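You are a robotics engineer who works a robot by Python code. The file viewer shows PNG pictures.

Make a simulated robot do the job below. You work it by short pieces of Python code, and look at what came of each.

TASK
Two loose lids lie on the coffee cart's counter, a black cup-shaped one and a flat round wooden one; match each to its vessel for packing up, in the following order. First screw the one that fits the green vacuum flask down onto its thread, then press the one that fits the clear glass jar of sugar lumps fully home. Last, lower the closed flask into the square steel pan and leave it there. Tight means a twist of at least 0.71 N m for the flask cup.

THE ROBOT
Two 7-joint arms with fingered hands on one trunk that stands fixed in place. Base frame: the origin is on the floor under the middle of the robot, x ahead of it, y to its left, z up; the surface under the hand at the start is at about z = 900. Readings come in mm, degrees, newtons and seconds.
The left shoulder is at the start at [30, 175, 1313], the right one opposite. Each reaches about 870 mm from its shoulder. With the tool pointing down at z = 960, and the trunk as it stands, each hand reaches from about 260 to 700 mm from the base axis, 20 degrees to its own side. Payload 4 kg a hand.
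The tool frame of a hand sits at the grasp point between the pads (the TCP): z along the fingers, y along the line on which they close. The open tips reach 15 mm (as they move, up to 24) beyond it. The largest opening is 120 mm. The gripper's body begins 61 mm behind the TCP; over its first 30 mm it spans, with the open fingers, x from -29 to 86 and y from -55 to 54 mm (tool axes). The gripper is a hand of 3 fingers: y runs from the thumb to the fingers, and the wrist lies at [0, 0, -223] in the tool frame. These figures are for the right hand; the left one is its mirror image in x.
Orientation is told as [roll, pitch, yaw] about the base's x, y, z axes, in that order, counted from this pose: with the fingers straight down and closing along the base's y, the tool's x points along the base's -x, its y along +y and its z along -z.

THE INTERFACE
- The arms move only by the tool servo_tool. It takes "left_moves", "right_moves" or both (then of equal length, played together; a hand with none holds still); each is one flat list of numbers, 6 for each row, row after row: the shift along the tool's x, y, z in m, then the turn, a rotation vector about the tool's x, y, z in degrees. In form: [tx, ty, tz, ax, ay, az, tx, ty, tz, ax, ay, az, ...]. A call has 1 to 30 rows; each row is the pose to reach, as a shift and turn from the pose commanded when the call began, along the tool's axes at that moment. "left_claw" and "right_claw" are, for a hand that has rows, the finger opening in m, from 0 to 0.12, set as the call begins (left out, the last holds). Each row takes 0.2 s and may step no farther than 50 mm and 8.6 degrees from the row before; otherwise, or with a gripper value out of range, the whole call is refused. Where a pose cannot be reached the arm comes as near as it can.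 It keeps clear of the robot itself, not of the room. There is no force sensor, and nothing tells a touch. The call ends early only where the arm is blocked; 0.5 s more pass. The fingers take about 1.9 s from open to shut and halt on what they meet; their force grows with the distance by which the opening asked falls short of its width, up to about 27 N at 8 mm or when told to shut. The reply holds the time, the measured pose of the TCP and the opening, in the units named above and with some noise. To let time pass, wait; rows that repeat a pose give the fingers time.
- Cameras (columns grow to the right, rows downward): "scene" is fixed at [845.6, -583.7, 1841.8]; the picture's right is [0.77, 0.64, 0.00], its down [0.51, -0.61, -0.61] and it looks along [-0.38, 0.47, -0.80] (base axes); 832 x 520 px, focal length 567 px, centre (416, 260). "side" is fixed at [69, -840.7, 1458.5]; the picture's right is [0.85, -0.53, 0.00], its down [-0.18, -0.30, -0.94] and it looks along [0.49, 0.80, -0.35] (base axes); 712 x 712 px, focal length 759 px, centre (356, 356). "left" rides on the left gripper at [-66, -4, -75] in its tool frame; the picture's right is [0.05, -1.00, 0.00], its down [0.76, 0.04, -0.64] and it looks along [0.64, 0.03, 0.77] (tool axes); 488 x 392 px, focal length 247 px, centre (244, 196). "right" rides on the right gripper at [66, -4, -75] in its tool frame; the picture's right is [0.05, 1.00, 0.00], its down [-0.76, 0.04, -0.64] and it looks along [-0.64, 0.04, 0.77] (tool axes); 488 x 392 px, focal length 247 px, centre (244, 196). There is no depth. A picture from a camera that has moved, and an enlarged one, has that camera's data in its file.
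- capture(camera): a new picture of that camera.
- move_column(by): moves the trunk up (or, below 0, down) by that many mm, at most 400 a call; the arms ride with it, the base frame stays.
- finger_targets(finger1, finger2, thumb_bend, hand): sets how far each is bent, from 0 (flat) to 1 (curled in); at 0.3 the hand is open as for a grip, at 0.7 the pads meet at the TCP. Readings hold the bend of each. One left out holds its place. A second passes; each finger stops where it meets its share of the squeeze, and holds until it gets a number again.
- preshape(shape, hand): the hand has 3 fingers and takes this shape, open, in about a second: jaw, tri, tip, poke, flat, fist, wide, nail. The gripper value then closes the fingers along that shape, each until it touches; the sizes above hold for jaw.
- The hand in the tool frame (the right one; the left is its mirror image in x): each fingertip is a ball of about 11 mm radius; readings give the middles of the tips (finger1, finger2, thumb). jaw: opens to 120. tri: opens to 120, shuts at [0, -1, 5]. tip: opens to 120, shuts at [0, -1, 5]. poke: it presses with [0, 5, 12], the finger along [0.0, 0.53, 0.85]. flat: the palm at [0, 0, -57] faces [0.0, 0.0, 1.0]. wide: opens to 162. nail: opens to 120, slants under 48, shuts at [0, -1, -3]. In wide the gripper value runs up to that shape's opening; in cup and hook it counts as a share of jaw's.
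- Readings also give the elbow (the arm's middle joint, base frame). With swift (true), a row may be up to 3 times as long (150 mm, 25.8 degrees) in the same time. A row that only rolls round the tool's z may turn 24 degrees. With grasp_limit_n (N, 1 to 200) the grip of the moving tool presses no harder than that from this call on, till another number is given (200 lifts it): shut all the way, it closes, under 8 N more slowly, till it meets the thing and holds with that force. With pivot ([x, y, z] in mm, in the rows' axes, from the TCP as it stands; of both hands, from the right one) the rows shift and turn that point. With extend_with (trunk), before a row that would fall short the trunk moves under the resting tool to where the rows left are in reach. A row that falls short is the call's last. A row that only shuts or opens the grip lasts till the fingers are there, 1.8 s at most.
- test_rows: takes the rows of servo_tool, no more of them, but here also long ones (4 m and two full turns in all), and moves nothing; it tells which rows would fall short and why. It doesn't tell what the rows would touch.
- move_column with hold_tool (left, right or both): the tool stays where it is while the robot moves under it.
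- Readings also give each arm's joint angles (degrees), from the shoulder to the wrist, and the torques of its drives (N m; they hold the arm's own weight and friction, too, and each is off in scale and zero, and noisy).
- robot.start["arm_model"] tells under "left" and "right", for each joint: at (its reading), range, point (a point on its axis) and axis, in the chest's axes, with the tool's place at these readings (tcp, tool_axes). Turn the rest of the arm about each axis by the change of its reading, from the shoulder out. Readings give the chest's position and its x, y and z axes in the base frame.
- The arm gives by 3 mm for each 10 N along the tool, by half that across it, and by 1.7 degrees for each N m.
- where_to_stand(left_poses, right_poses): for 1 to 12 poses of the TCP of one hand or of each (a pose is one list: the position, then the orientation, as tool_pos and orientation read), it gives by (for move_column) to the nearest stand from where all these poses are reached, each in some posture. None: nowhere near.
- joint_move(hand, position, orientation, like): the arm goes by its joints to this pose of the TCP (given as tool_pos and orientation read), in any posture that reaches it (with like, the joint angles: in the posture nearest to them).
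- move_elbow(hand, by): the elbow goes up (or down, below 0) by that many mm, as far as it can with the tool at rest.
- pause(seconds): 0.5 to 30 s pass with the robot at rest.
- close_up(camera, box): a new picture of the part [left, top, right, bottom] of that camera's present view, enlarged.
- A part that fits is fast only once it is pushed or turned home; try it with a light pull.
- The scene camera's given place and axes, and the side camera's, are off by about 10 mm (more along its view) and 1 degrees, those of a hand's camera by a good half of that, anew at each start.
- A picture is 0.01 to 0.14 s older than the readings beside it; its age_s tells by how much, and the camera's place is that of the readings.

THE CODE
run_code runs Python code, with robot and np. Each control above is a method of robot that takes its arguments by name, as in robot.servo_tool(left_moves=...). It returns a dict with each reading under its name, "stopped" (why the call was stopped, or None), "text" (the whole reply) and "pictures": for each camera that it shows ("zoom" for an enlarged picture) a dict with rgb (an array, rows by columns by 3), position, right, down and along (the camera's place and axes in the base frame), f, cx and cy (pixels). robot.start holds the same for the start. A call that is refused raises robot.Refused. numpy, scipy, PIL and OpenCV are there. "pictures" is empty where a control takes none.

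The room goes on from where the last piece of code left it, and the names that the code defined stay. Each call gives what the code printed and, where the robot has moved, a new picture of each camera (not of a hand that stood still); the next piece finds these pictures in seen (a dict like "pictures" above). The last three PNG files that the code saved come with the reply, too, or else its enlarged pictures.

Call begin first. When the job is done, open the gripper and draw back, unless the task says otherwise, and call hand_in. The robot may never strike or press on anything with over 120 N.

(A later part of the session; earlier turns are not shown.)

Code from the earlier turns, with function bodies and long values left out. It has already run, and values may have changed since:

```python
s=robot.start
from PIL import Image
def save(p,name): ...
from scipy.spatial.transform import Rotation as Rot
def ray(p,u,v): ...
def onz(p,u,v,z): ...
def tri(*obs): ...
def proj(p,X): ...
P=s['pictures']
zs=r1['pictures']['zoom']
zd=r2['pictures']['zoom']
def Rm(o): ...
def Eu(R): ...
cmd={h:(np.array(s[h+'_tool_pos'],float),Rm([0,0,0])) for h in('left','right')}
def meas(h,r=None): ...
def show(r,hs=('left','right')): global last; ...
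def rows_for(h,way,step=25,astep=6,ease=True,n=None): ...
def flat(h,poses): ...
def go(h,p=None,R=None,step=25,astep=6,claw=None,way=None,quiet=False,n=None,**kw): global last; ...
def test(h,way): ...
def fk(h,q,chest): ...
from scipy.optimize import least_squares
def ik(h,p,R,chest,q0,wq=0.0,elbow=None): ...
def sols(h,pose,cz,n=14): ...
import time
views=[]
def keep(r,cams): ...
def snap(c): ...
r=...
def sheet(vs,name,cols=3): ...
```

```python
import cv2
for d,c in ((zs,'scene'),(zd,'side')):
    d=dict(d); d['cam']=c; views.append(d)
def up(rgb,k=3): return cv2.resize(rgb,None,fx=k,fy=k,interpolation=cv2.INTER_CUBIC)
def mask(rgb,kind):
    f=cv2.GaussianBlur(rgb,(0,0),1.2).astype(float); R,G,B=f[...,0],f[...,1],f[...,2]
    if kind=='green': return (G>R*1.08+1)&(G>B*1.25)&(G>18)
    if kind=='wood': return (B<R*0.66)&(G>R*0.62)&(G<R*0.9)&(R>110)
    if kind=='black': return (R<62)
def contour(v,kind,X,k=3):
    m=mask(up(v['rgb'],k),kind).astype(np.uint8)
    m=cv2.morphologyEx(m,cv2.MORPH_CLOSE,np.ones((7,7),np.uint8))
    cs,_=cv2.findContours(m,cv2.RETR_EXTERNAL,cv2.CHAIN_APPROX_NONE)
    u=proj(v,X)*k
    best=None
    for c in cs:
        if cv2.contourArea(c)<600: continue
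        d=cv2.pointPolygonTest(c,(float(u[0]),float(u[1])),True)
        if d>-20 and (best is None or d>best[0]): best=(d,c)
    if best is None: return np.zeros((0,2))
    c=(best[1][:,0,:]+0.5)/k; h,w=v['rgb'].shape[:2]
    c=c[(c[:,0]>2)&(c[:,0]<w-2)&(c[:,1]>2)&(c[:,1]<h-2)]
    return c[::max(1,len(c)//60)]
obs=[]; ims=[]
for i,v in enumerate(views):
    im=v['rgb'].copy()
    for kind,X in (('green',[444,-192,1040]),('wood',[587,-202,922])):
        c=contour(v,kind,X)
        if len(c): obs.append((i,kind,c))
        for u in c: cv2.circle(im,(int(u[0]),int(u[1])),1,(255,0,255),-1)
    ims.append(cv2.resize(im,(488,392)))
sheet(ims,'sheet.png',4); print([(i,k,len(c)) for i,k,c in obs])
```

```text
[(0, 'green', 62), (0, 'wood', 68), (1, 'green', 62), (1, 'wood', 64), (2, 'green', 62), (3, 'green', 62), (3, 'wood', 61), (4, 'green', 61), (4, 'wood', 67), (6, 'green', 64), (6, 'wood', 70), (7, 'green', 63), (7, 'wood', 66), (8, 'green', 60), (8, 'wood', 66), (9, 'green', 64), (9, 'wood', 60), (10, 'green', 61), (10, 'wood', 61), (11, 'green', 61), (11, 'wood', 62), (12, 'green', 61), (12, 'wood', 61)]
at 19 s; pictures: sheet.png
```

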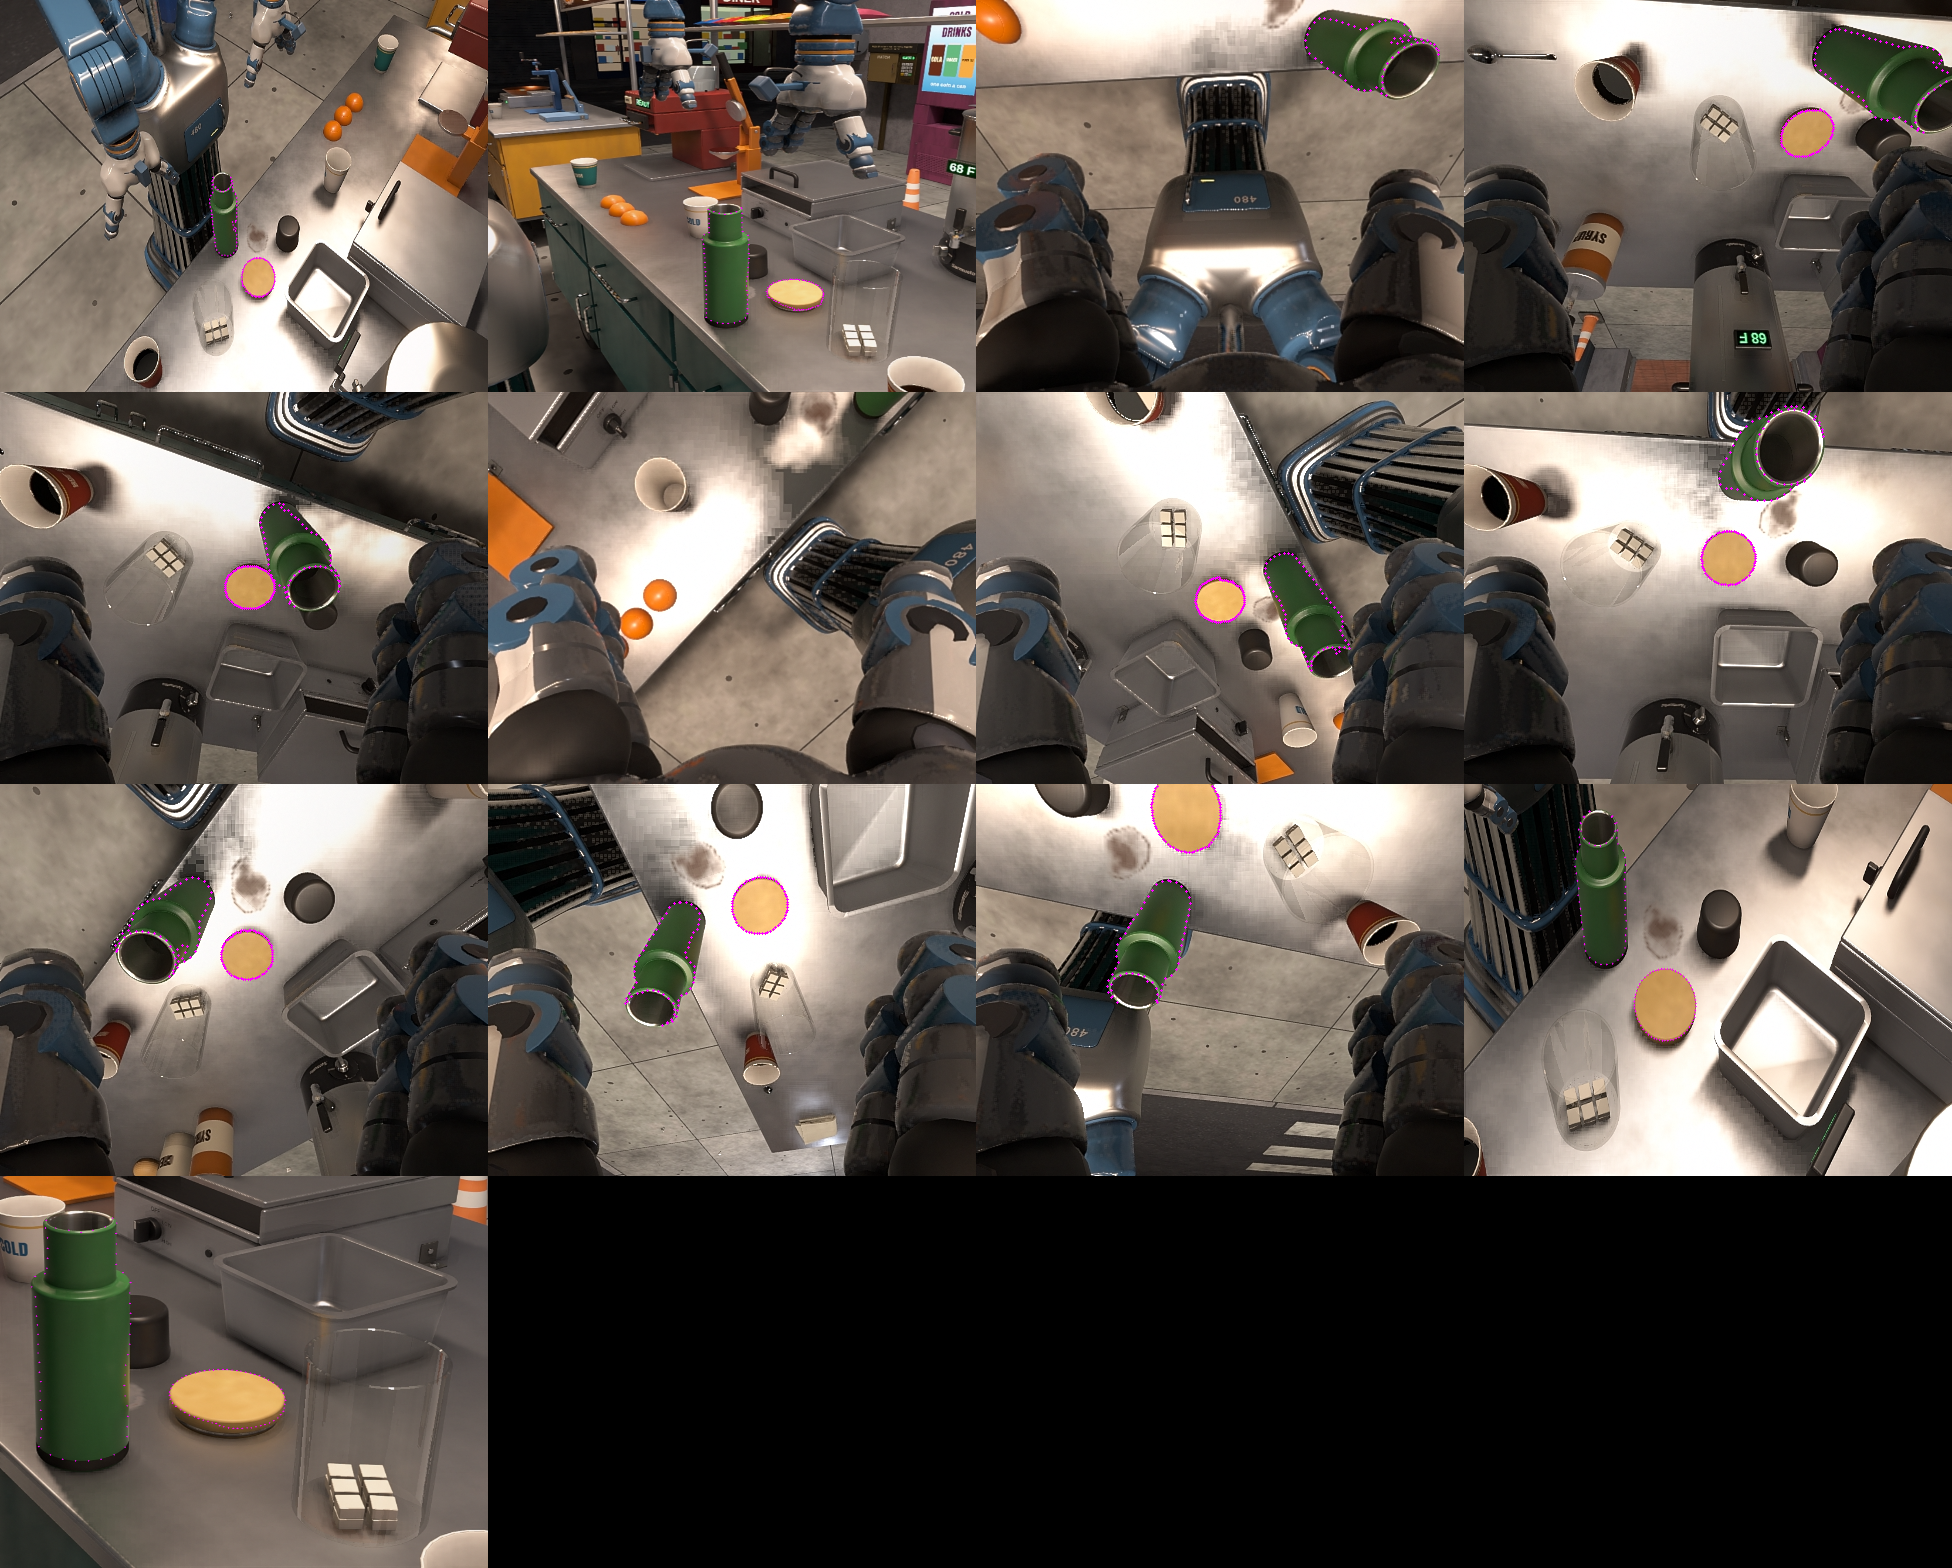

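```python
from scipy.ndimage import map_coordinates
CAL={c:np.zeros(6) for c in('scene','side','left','right')}
def cor(v,cal=None,extra=None):
    c=(cal or CAL)[v['cam']]
    if extra is not None: c=c+extra
    B=np.array([v['right'],v['down'],v['along']],float).T
    U,_,Vt=np.linalg.svd(B);B=U@Vt
    o=np.array(v['position'],float)+B@c[:3]; B=B@Rot.from_rotvec(np.radians(c[3:])).as_matrix()
    return dict(position=o,right=B[:,0],down=B[:,1],along=B[:,2],f=v['f'],cx=v['cx'],cy=v['cy'],rgb=v['rgb'],cam=v['cam'])
def projN(p,X):
    d=np.array(X,float)-p['position'];z=d@p['along']
    return np.stack([p['cx']+p['f']*(d@p['right'])/z,p['cy']+p['f']*(d@p['down'])/z],-1)
TH=np.linspace(0,2*np.pi,72,endpoint=False)
def circ(x,y,z,r,th=TH): return np.stack([x+r*np.cos(th),y+r*np.sin(th),z+0*th],-1)
def hull(p,x,y,prof):
    pts=np.concatenate([projN(p,circ(x,y,z,r)) for z,r in prof]).astype(np.float32)
    return cv2.convexHull(pts)[:,0,:].astype(float)
def sd(H,U):
    E=np.roll(H,-1,0)-H; L=np.linalg.norm(E,axis=1); k=L>1e-3; H,E,L=H[k],E[k],L[k]
    N=np.stack([E[:,1],-E[:,0]],1)/L[:,None]
    if ((H-H.mean(0))*N).sum()<0: N=-N
    return ((U[:,None,:]-H[None])*N[None]).sum(-1).max(1)
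def parts(kind,a):
    if kind=='green':
        x,y,zt,rn,zs_,rb,zb=a
        return x,y,[[(zt,rn-1),(zt-2,rn),(zs_,rn)],[(zs_,rb-2),(zs_-4,rb),(zb+2,rb),(zb,rb-1.5)]]
    if kind=='wood':
        x,y,zt,r,th=a; return x,y,[[(zt,r-1.5),(zt-1.5,r),(zt-th,r)]]
    if kind=='black':
        x,y,zt,r,zb,rt=a; return x,y,[[(zt,rt-6),(zt-2,rt-2),(zt-6,rt),(zb,r)]]
def sdist(p,kind,a,U):
    x,y,ps=parts(kind,a); return np.min([sd(hull(p,x,y,pr),U) for pr in ps],0)
def edges(p,kind,a,w=3,n=50,thr=5):
    x,y,ps=parts(kind,a); im=cv2.GaussianBlur(p['rgb'].astype(np.float32),(0,0),0.7); h,W=im.shape[:2]; out=[]
    for pr in ps:
        H=hull(p,x,y,pr); Hc=np.vstack([H,H[:1]]); S=np.r_[0,np.cumsum(np.linalg.norm(np.diff(Hc,axis=0),axis=1))]
        for t in np.linspace(0,S[-1],n,endpoint=False):
            g=lambda t:np.array([np.interp(t%S[-1],S,Hc[:,0]),np.interp(t%S[-1],S,Hc[:,1])])
            u=g(t); T=g(t+1)-g(t-1); T/=np.linalg.norm(T); N=np.array([T[1],-T[0]])
            if not(5<u[0]<W-5 and 5<u[1]<h-5): continue
            if sdist(p,kind,a,u[None])[0]<-0.3: continue
            ss=np.arange(-w-.5,w+.51,.25); pr_=0
            for dt in(-1,0,1):
                q=u+ss[:,None]*N+dt*T-0.5
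                pr_=pr_+np.stack([map_coordinates(im[...,c],[q[:,1],q[:,0]],order=1) for c in range(3)],1)/3
            gr=np.linalg.norm(pr_[4:]-pr_[:-4],axis=1); j=gr.argmax()
            if gr[j]>thr and 0<j<len(gr)-1: out.append(u+ss[j+2]*N)
    return np.array(out).reshape(-1,2)
OBJ={'green':np.array([444,-192,1155,27,1100,36,900.]),'wood':np.array([587,-202,922,46,12.]),'black':np.array([592,-58,965,32,900,31.])}
def bundle(obs,kinds):
    cams=list(CAL); 
    x0=np.concatenate([CAL[c] for c in cams]+[OBJ[k] for k in kinds]); 
    def unp(x):
        cal={c:x[6*i:6*i+6] for i,c in enumerate(cams)}; o={}; j=24
        for k in kinds: o[k]=x[j:j+len(OBJ[k])]; j+=len(OBJ[k])
        return cal,o
    def f(x):
        cal,o=unp(x); e=[]
        for i,k,U in obs:
            if len(U): e.append(sdist(cor(views[i],cal),k,o[k],U)*0.5)
        for c in cams: e.append(cal[c]/(np.array([10,10,15,1,1,1]) if c in('scene','side') else np.array([5,5,7,.6,.6,.6])))
        e.append((x[24:]-x0[24:])/30)
        return np.concatenate(e)
    r=least_squares(f,x0,loss='soft_l1',f_scale=0.5,diff_step=None,x_scale=1.0,max_nfev=12,jac=lambda x:np.stack([(f(x+d)-f(x-d))/0.1 for d in np.eye(len(x))*0.05],1))
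    cal,o=unp(r.x); CAL.update(cal); OBJ.update(o)
    print('med',np.median(np.abs(r.fun))*2); print({k:v.round(2) for k,v in CAL.items()}); print({k:v.round(1) for k,v in OBJ.items()})
t0=time.time()
bundle([o for o in obs if o[0] not in(0,1)],['green','wood']); print(time.time()-t0)
```

```text
med 2.028111657008861
{'scene': array([-0.01,  0.01,  0.  , -0.21, -0.18, -0.02]), 'side': array([-0.06,  0.01, -0.01, -0.27, -0.87,  0.06]), 'left': array([ 0.02, -0.05, -0.05,  0.43,  0.24, -0.12]), 'right': array([ 0.03, -0.09,  0.1 ,  0.57,  0.21, -0.32])}
{'green': array([ 444.1, -191.8, 1155. ,   26.8, 1100. ,   35.8,  900. ]), 'wood': array([ 587. , -201.9,  922.1,   46.6,   12.1]), 'black': array([592., -58., 965.,  32., 900.,  31.])}
8.763829708099365
at 19 s; pictures: none, as the robot has not moved
```

```python
def gn(f,x,it=5,c=0.5,h=0.05,nrob=None):
    for _ in range(it):
        r=f(x); J=np.stack([(f(x+d)-r)/h for d in np.eye(len(x))*h],1)
        w=1/(1+(r/c)**2)
        if nrob is not None: w[nrob:]=1
        x=x-np.linalg.solve(J.T@(J*w[:,None])+1e-6*np.eye(len(x)),J.T@(w*r))
    return x,f(x)
def bundle(obs,kinds,it=4,c=0.5):
    cams=list(CAL); vs=sorted({o[0] for o in obs if views[o[0]]['cam'] in('left','right')})
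    x0=np.concatenate([CAL[c_] for c_ in cams]+[OBJ[k] for k in kinds]); n=sum(len(o[2]) for o in obs)
    def unp(x):
        cal={c_:x[6*i:6*i+6] for i,c_ in enumerate(cams)}; o={}; j=24
        for k in kinds: o[k]=x[j:j+len(OBJ[k])]; j+=len(OBJ[k])
        return cal,o
    def f(x):
        cal,o=unp(x); e=[]
        for i,k,U in obs:
            if len(U): e.append(sdist(cor(views[i],cal),k,o[k],U)*0.4)
        for c_ in cams: e.append(cal[c_]/(np.array([10,10,15,1,1,1]) if c_ in('scene','side') else np.array([5,5,7,.6,.6,.6])))
        e.append((x[24:]-x0[24:])/30)
        return np.concatenate(e)
    x,r=gn(f,x0,it,c,nrob=n)
    cal,o=unp(x); CAL.update(cal); OBJ.update(o)
    print('med px',np.median(np.abs(r[:n]))/.4); print({k:v.round(2) for k,v in CAL.items()}); print({k:v.round(1) for k,v in OBJ.items()})
t0=time.time()
bundle([o for o in obs if o[0] not in(0,1)],['green','wood'],c=1.0)
for w in(5,3,2):
    ob2=[(i,k,edges(cor(views[i]),k,OBJ[k],w=w*(1.5 if i>10 else 1))) for i in(2,3,4,6,7,8,9,10,11,12) for k in OBJ if not(k=='black' and i in(2,3,4)) and not(k=='wood' and i==2)]
    bundle(ob2,list(OBJ),it=3,c=0.4)
print(time.time()-t0)
def draw(p,objs,k=2):
    im=up(p['rgb'],k).copy()
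    for kind,a in objs:
        x,y,ps=parts(kind,a)
        for pr in ps: cv2.polylines(im,[((hull(p,x,y,pr)*k-.5)*16).astype(np.int32)],True,(255,0,255),1,cv2.LINE_AA,4)
    return im
sheet([draw(cor(views[i]),OBJ.items()) for i in(6,7,8,9)],'sheet.png',2)
sheet([draw(cor(views[i]),OBJ.items(),1) for i in(12,)],'sheet2.png',1)
sheet([draw(cor(views[i]),OBJ.items(),1) for i in(11,)],'sheet3.png',1)
```

```text
med px 0.6594300879274642
{'scene': array([ 0.15,  3.59, -3.68,  0.13,  0.09,  0.13]), 'side': array([ -1.78, -10.88,  -4.82,  -0.56,  -0.65,  -0.15]), 'left': array([-3.7 , -0.21, -5.65,  0.77, -0.17, -0.2 ]), 'right': array([ 1.24, -1.7 ,  7.93,  0.43,  0.13,  0.01])}
{'green': array([ 447.9, -188.8, 1158.4,   25.5, 1097.4,   36.1,  909.2]), 'wood': array([ 589. , -199.7,  924.2,   49.8,    8.2]), 'black': array([592., -58., 965.,  32., 900.,  31.])}
med px 0.4211899269561764
{'scene': array([ 3.86,  5.11,  1.26,  0.18, -0.13,  0.23]), 'side': array([-3.7 ,  4.51, -3.5 ,  0.26, -0.39,  0.07]), 'left': array([-3.46, -2.47, -4.16,  0.56, -0.04, -0.17]), 'right': array([ 1.3 , -3.79,  9.41,  0.23,  0.03,  0.25])}
{'green': array([ 448.3, -188.3, 1151.6,   27. , 1093.8,   38. ,  909.4]), 'wood': array([ 588.6, -200.1,  922.7,   50.3,    2. ]), 'black': array([589.9, -51.9, 965.7,  35.6, 898.7,  32.3])}
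med px 0.3545665624216929
{'scene': array([ 6.41,  5.26,  2.44,  0.19, -0.31,  0.06]), 'side': array([-4.17,  6.76, -3.04,  0.39, -0.34,  0.17]), 'left': array([-3.56, -2.42, -3.96,  0.54, -0.01, -0.18]), 'right': array([ 1.31, -3.74,  9.13,  0.25,  0.03,  0.27])}
{'green': array([ 448.2, -188.4, 1151.1,   27.3, 1094.2,   38.1,  909.6]), 'wood': array([ 588.5, -200. ,  922.8,   50.2,    2.5]), 'black': array([589.4, -49.5, 964.5,  37.4, 898.7,  34. ])}
med px 0.3194580883114921
{'scene': array([ 7.69,  2.24,  2.62, -0.01, -0.4 , -0.1 ]), 'side': array([-4.89,  5.09, -1.77,  0.27, -0.29,  0.21]), 'left': array([-3.29, -2.39, -3.92,  0.54, -0.04, -0.17]), 'right': array([ 1.39, -3.86,  9.36,  0.26,  0.03,  0.25])}
{'green': array([ 448.1, -188.4, 1151.2,   27.3, 1094.1,   38. ,  910. ]), 'wood': array([ 588.6, -199.9,  922.2,   50.2,    2.1]), 'black': array([589.4, -49.4, 963.6,  37.5, 898.1,  34.2])}
15.653662204742432
at 19 s; pictures: sheet.png, sheet2.png, sheet3.png
```

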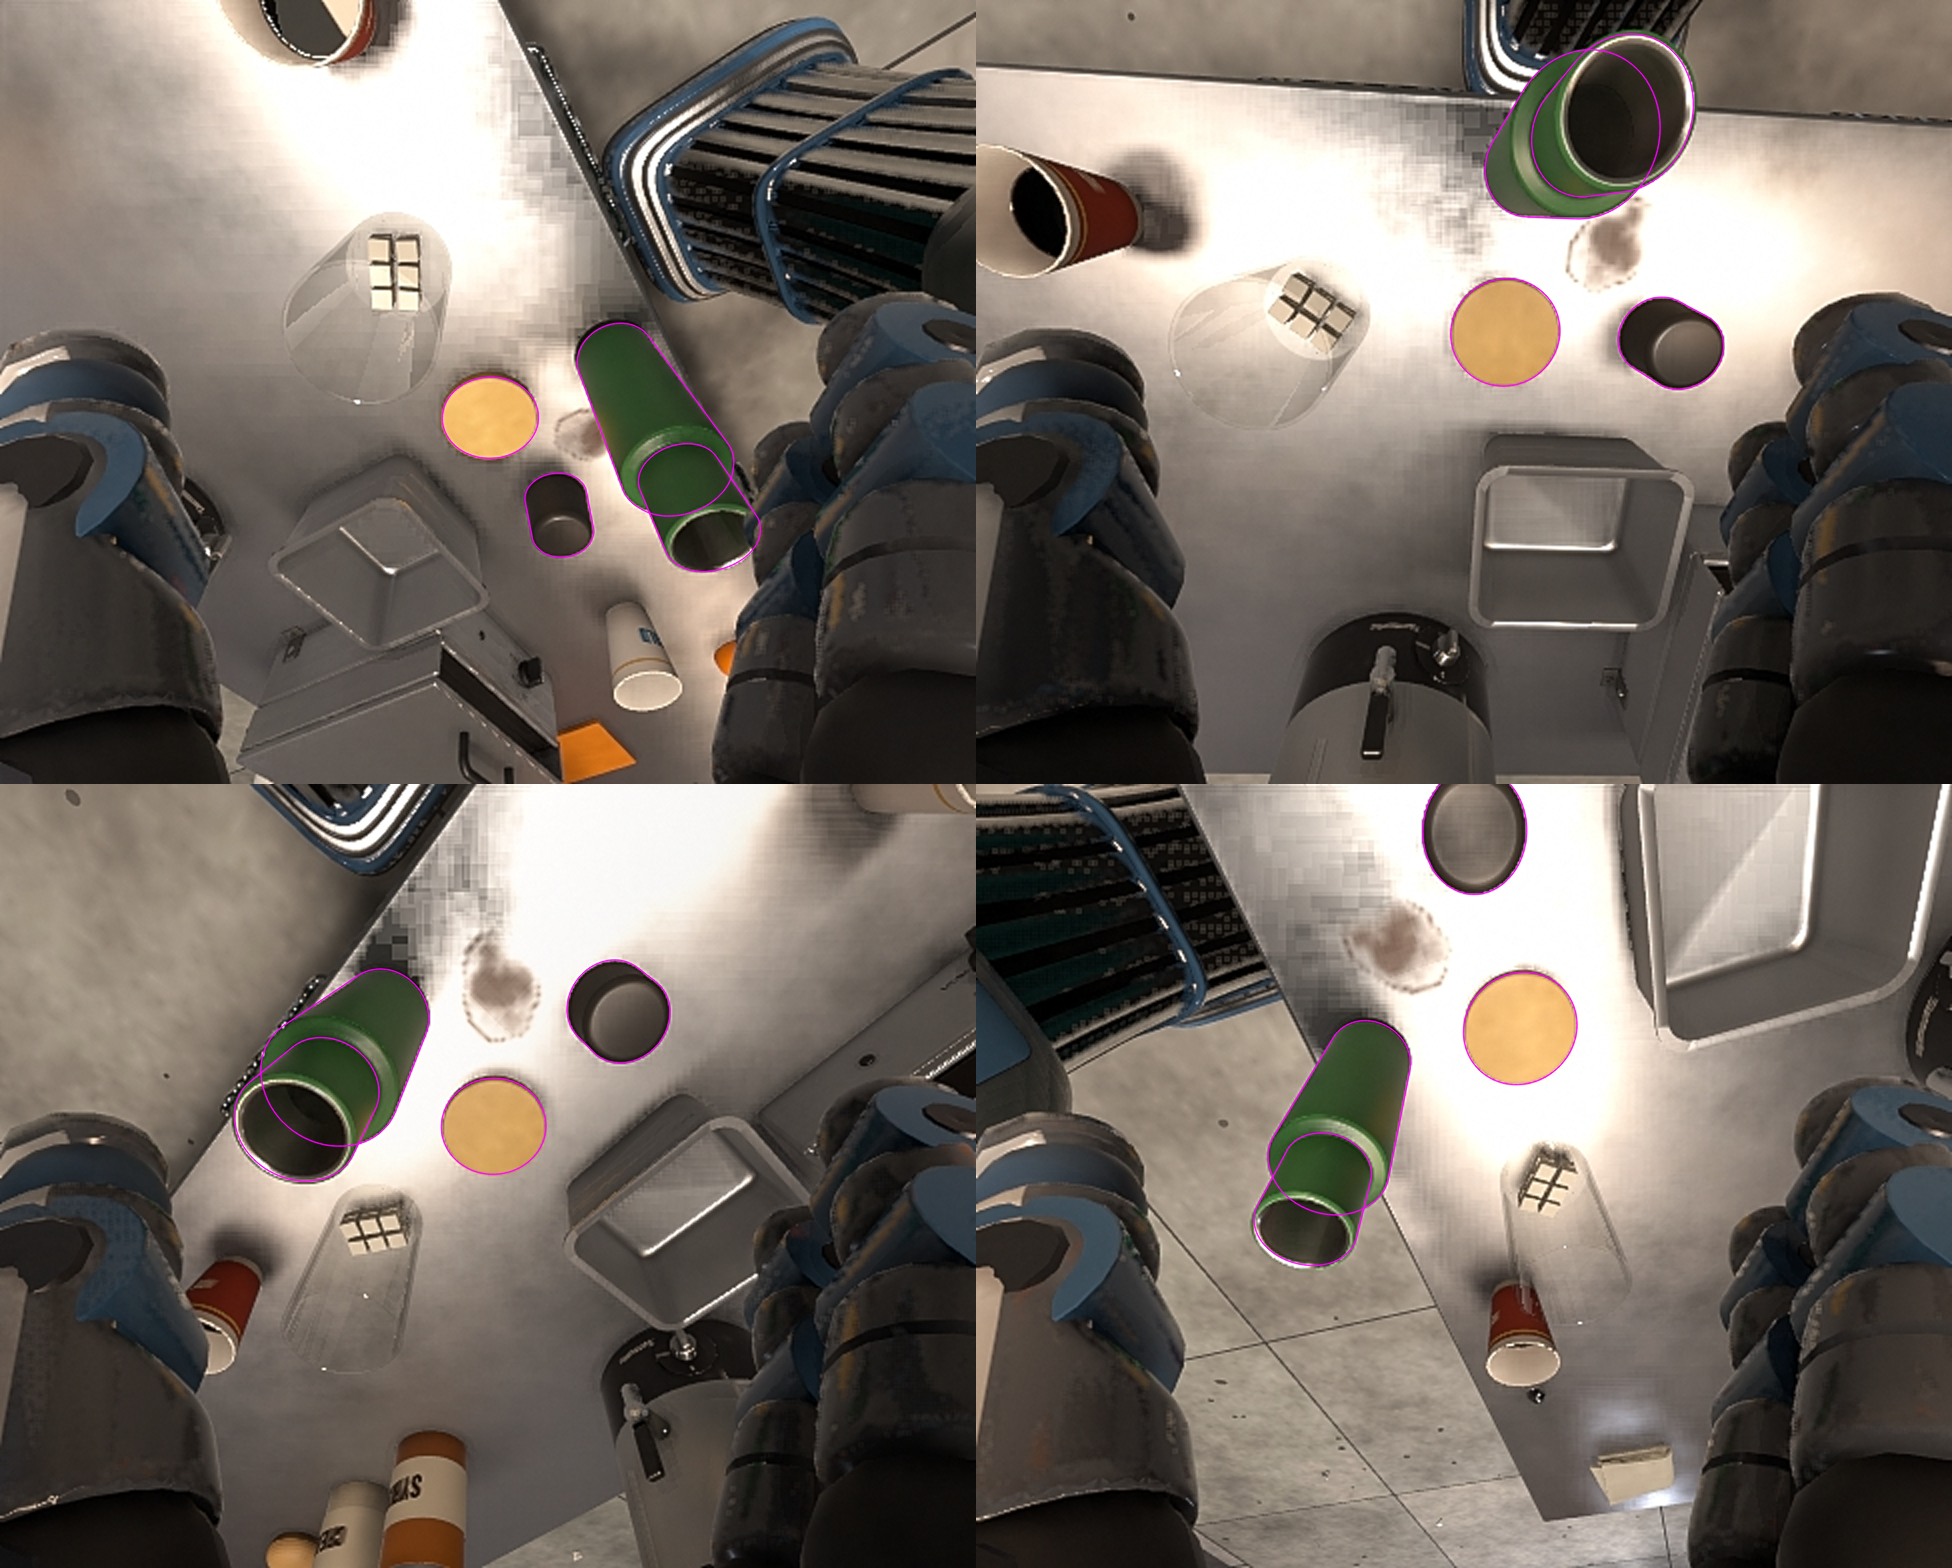

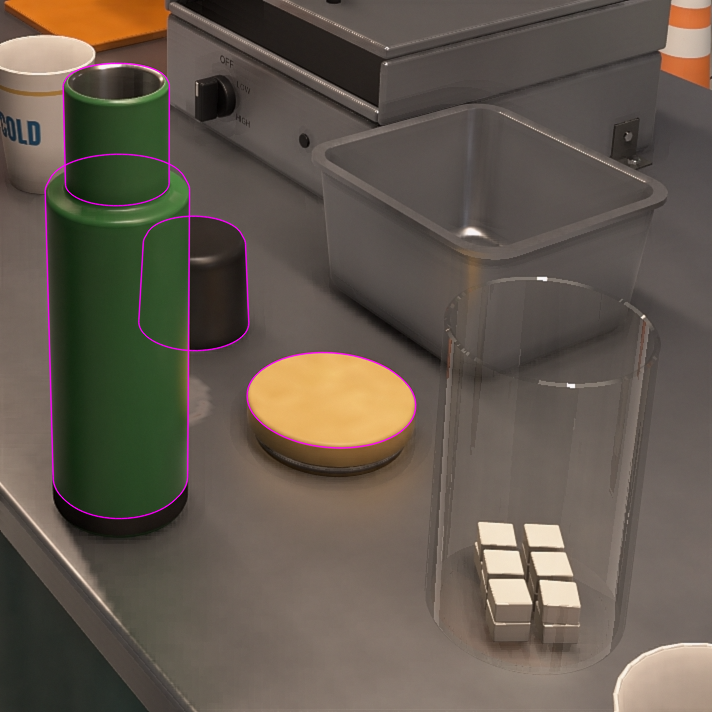

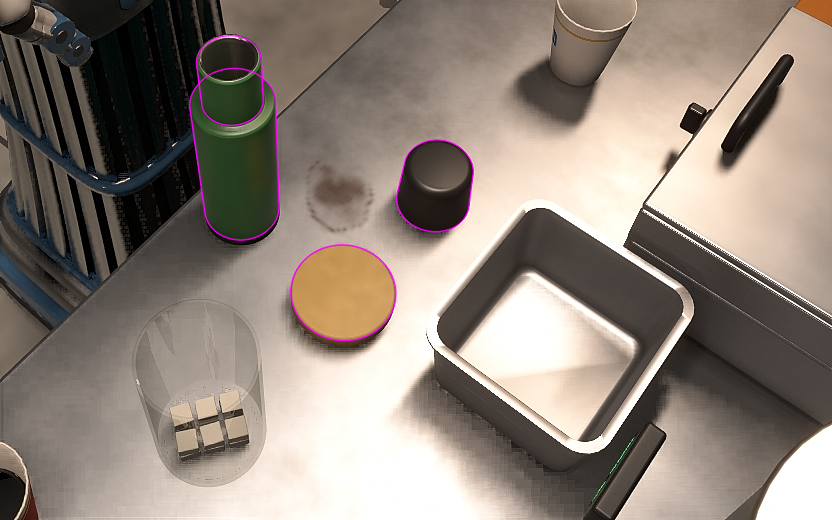

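```python
def zoom(c,X,half,name=None):
    base=P[c] if c in('scene','side') else robot.capture(camera=c)['pictures'][c]
    b=dict(base); b['cam']=c; u=proj(cor(b),X); h,w=base['rgb'].shape[:2]
    hx=half*w/h
    l=int(np.clip(u[0]-hx,0,w-2*hx)); t=int(np.clip(u[1]-half,0,h-2*half))
    r=robot.close_up(camera=c,box=[l,t,int(l+2*hx),int(t+2*half)])
    d=dict(r['pictures']['zoom']); d['cam']=c
    return d
za=zoom('scene',[589,-120,930],62); zb=zoom('side',[589,-140,930],70); zc=zoom('side',[577,-378,1050],62); zj=zoom('scene',[577,-378,1000],58)
save(za,'a.png'); sheet([zb['rgb'],zc['rgb']],'b.png',2); save(zj,'c.png')
```

```text
at 19 s; pictures: a.png, b.png, c.png
```

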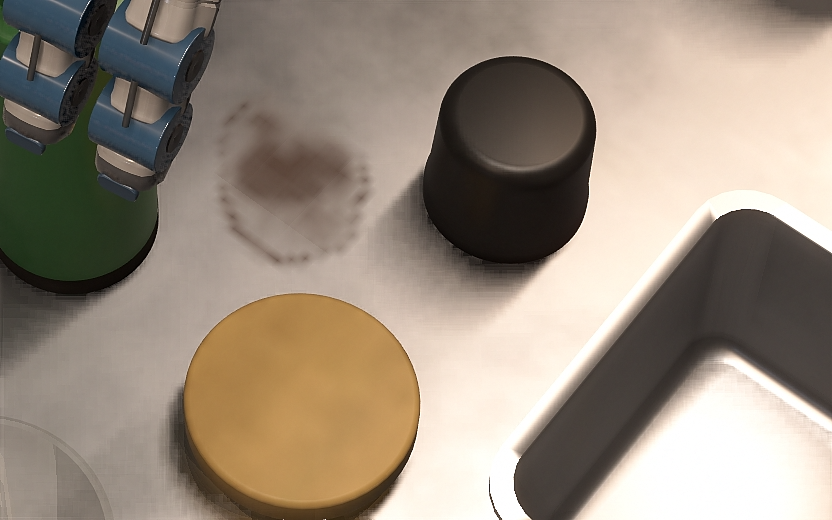

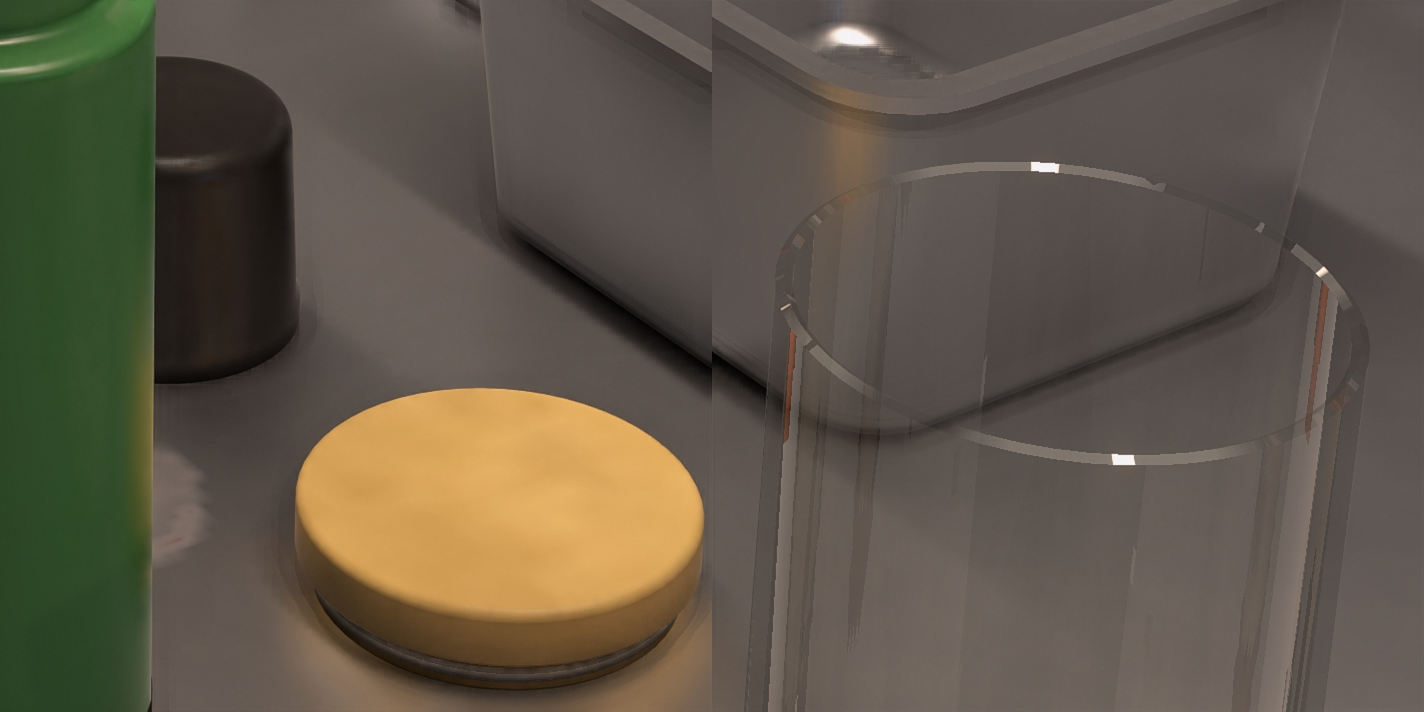

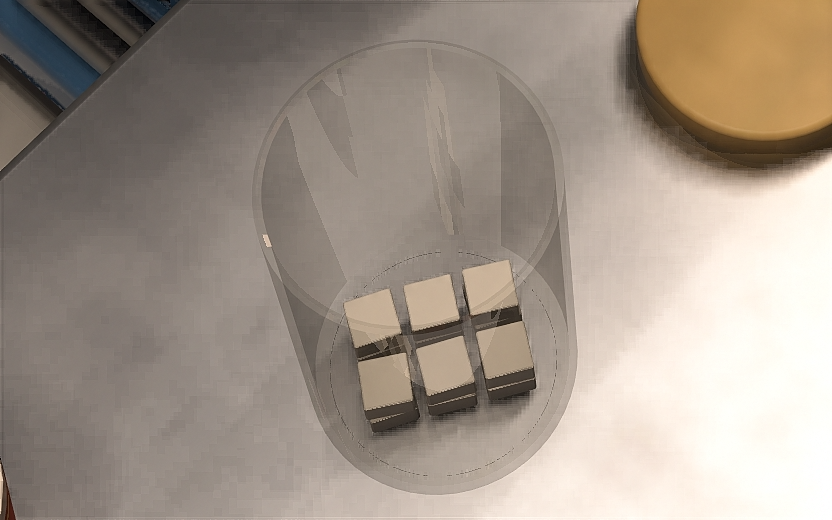

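```python
def fitcirc(obs,x0,free=(0,1,2,3)):
    x0=np.array(x0,float); free=list(free)
    def f(x):
        a=x0.copy();a[free]=x
        return np.concatenate([sd(hull(cor(p),a[0],a[1],[(a[2],a[3])]),np.array(U,float)) for p,U in obs])
    x,r=gn(f,x0[free],8,c=3); a=x0.copy();a[free]=x
    return a.round(1),r.round(1)
print(fitcirc([(zc,[(64,280),(328,162),(657,345),(413,465),(69,308),(188,174),(488,461),(612,267)]),(zj,[(252,195),(420,40),(566,180),(263,243)])],[577,-378,1060,50]))
print(fitcirc([(zj,[(440,495),(578,350),(315,375),(345,452),(540,452)])],[577,-378,899,50],(0,1,3)))
# wood lid profile in side zoom
cb=cor(zb)
for nm,u,r in(('wood top front',(510,617),50),('wood lower edge',(510,667),50),('plug bottom',(510,689),46)):
    o,d=ray(cb,*u); c=np.array([588.6,-200]); 
    t=np.linspace(500,1200,7000); X=o+t[:,None]*d; rr=np.linalg.norm(X[:,:2]-c,axis=1); print(nm,X[np.argmax(rr<r)].round(1))
cs_,cd_=cor(views[11]),cor(views[12])
for a,b in [((535,203),(315,155)),((692,305),(484,103)),((583,452),(667,196)),((428,330),(478,258))]:
    print(tri((cs_,*a),(cd_,*b)))
c7=cor(views[7])
print([onz(c7,(u-976)/2,v/2,998).round(0) for u,v in[(1585,468),(1686,550),(1568,630),(1472,545)]])
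print([onz(cs_,u,v,998).round(0) for u,v in[(478,258),(615,243),(650,383),(505,408)]])
Ps=cor(views[0]);Pd=cor(views[1])
for nm,a,b in [('white cup top',(577,210),(310,367)),('griddle corner near',(602,321),(474,364)),('griddle corner far',(685,214),(371,314)),('coffee top',(241,474),(638,683))]:
    print(nm,tri((Ps,*a),(Pd,*b)))
```

```text
(array([ 577. , -376. , 1060. ,   50.3]), array([-1.4,  2.9, -0.3,  1.6, -1. ,  0.9,  0.8, -1.3,  1.9,  3.6,  0.2,
       -2.4]))
(array([ 577.6, -375.4,  899. ,   49.1]), array([-0. , -0.1,  0.1, -0.2,  0.1]))
wood top front [ 559.9 -240.9  920.7]
wood lower edge [ 560.3 -241.2  906.9]
plug bottom [ 563.1 -238.3  897.8]
(array([691.4, -46.4, 996.3]), [0.3, 0.3])
(array([850.5, -46.9, 998.7]), [2.7, 2.7])
(array([ 844.6, -220.9,  997.5]), [0.4, 0.4])
(array([ 688.2, -212.3,  992.6]), [0.4, 0.4])
[array([ 683., -134.,  998.]), array([763., -31., 998.]), array([ 858., -128.,  998.]), array([ 763., -225.,  998.])]
[array([ 683., -129.,  998.]), array([770., -38., 998.]), array([ 858., -136.,  998.]), array([ 777., -230.,  998.])]
white cup top (array([ 609.8,  202.1, 1006.4]), [0.6, 0.6])
griddle corner near (array([ 774.1,  -20.6, 1048. ]), [1.9, 1.9])
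griddle corner far (array([ 781.3,  281.8, 1049.1]), [0.2, 0.2])
coffee top (array([ 497.4, -551.7, 1006.2]), [1.0, 1.0])
at 19 s; pictures: none, as the robot has not moved
```

```python
r=go('right',[480,-420,1300],Rm([0,0,0]),astep=8)
RL=Rm([0,-90,-70]); aL=RL[:,2]
F=np.array([448.1,-188.4,1010])
test('left',[([430,60,1220],Rm([0,-70,-65])),([*(F-150*aL)[:2],1100],RL),(F-150*aL,RL),(F,RL),([450,60,1030],RL)])
```

```text
t 23.3 stopped None chest z 1312.8
  right [ 479.2 -417.4 1299.5] [0.2, -0.3, 0.4] w 120.1 err [-0.8  2.6 -0.5] [ 0.2 -0.3  0.4]
    q [20.8, 23.6, 2.2, 74.8, -20.3, 75.6, -105.2] tau [-3.96, -13.91, 2.04, -6.96, -0.01, -0.03, 0.19] elbow [183.7, -331.0, 1565.5]
every row is in reach
left fingertips at the last pose, as now bent (base frame): [[518.0, 79.0, 1045.0], [518.0, 79.0, 1015.0], [382.0, 32.0, 1030.0]]
at 23 s; pictures: scene, right, side
```

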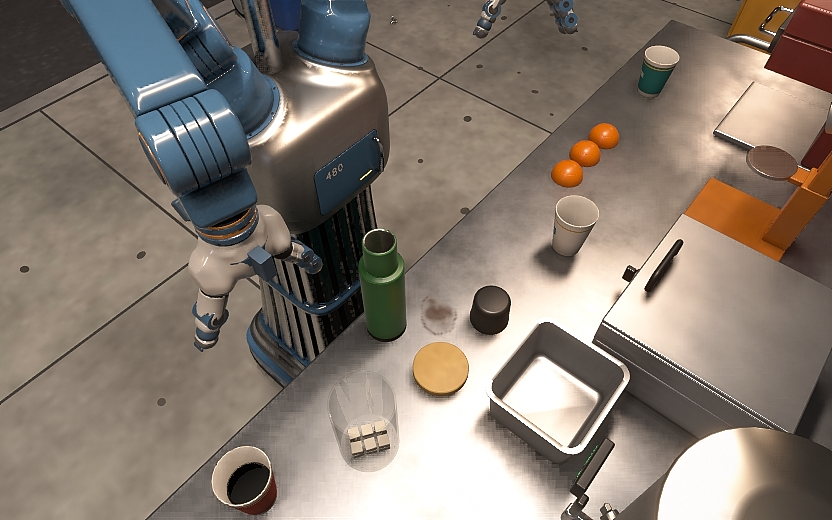

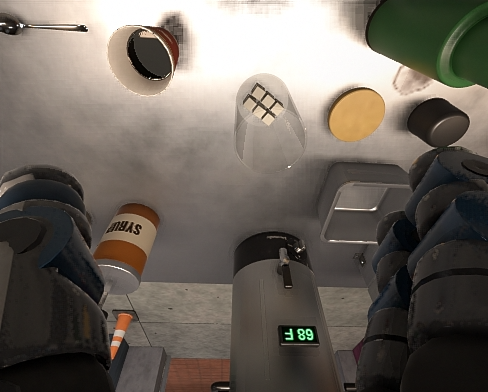

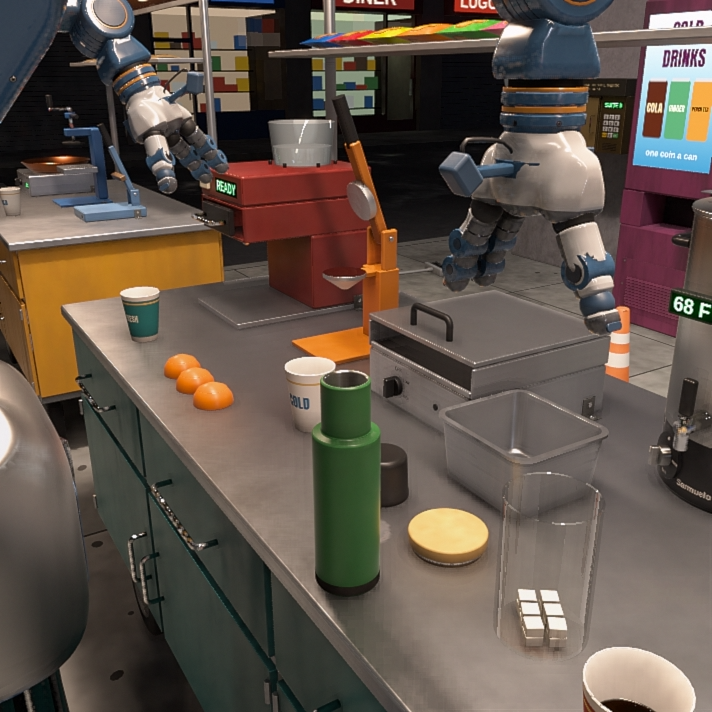

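```python
r=go('left',way=[([430,60,1220],Rm([0,-70,-65])),([*(F-150*aL)[:2],1100],RL)],step=22,astep=5)
last=robot.pause(seconds=0.5); show(last,('left',)); snap('left')
```

```text
t 27.2 stopped None chest z 1312.9
  left [ 395.8  -46.5 1101.4] [-117.8, -89.9, 48.1] w 120.0 err [-1.   0.9  1.4] [-0.07  0.07  0.3 ]
    q [12.8, 65.5, 0.6, 125.5, 102.3, 72.8, -108.5] tau [-5.0, -12.28, 4.47, 0.59, -0.18, 1.08, 0.04] elbow [339.4, 275.5, 1388.9]
t 27.7 stopped None chest z 1312.8
  left [ 395.2  -46.9 1101.1] [-88.2, -89.9, 18.3] w 120.0 err [-1.6  0.5  1.1] [-0.03  0.09  0.1 ]
    q [12.7, 65.6, 0.6, 125.4, 102.4, 72.7, -108.5] tau [-4.38, -13.4, 4.12, 0.96, -0.28, 1.11, 0.07] elbow [340.6, 278.9, 1387.9]
at 28 s; pictures: scene, left, side
```

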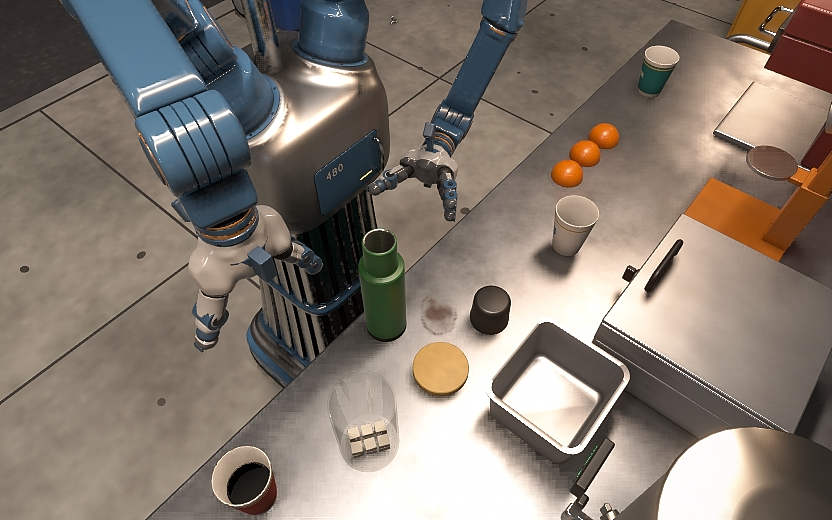

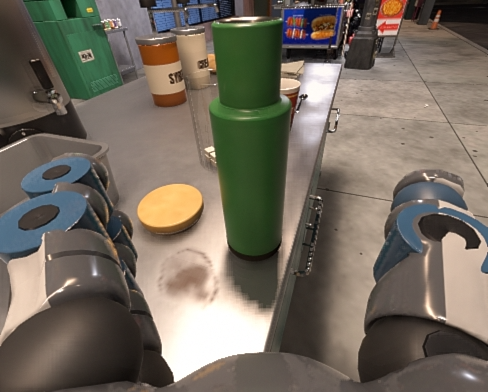

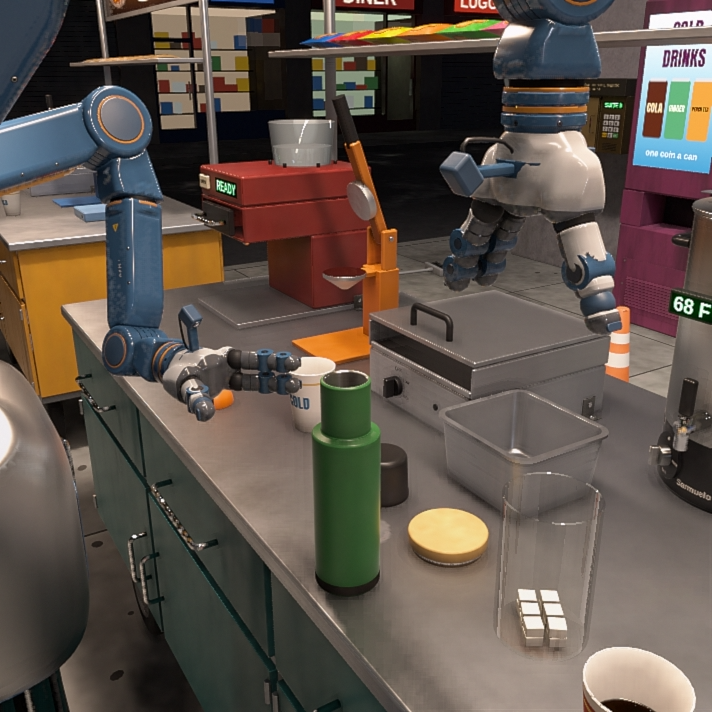

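```python
r=go('left',F-150*aL,step=20); last=robot.pause(seconds=0.5); snap('left')
r=go('left',F-75*aL,step=15); last=robot.pause(seconds=0.5); snap('left')
print(len(views))
sheet([draw(cor(views[i]),OBJ.items()) for i in(-3,-2,-1)],'sheet.png',2)
```

```text
t 29.2 stopped None chest z 1311.3
  left [ 394.5  -46.9 1009.9] [-96.2, -89.8, 26.1] w 120.0 err [-2.3  0.5 -0.1] [-0.09  0.18 -0.1 ]
    q [15.2, 80.4, -2.3, 112.1, 99.1, 75.1, -109.6] tau [-4.95, -13.6, 4.13, 1.66, -0.24, 1.03, 0.01] elbow [352.8, 264.1, 1302.1]
t 31.2 stopped None chest z 1311.3
  left [ 425.9 -118.9 1009.9] [-91.4, -89.7, 21.4] w 120.0 err [ 3.5 -1.  -0.1] [-0.11  0.28 -0.  ]
    q [9.2, 84.7, 4.5, 105.1, 106.6, 69.3, -108.1] tau [-4.68, -14.01, 4.83, 0.86, -0.24, 1.18, 0.01] elbow [361.3, 220.7, 1289.4]
16
at 32 s; pictures: scene, left, side, sheet.png
```

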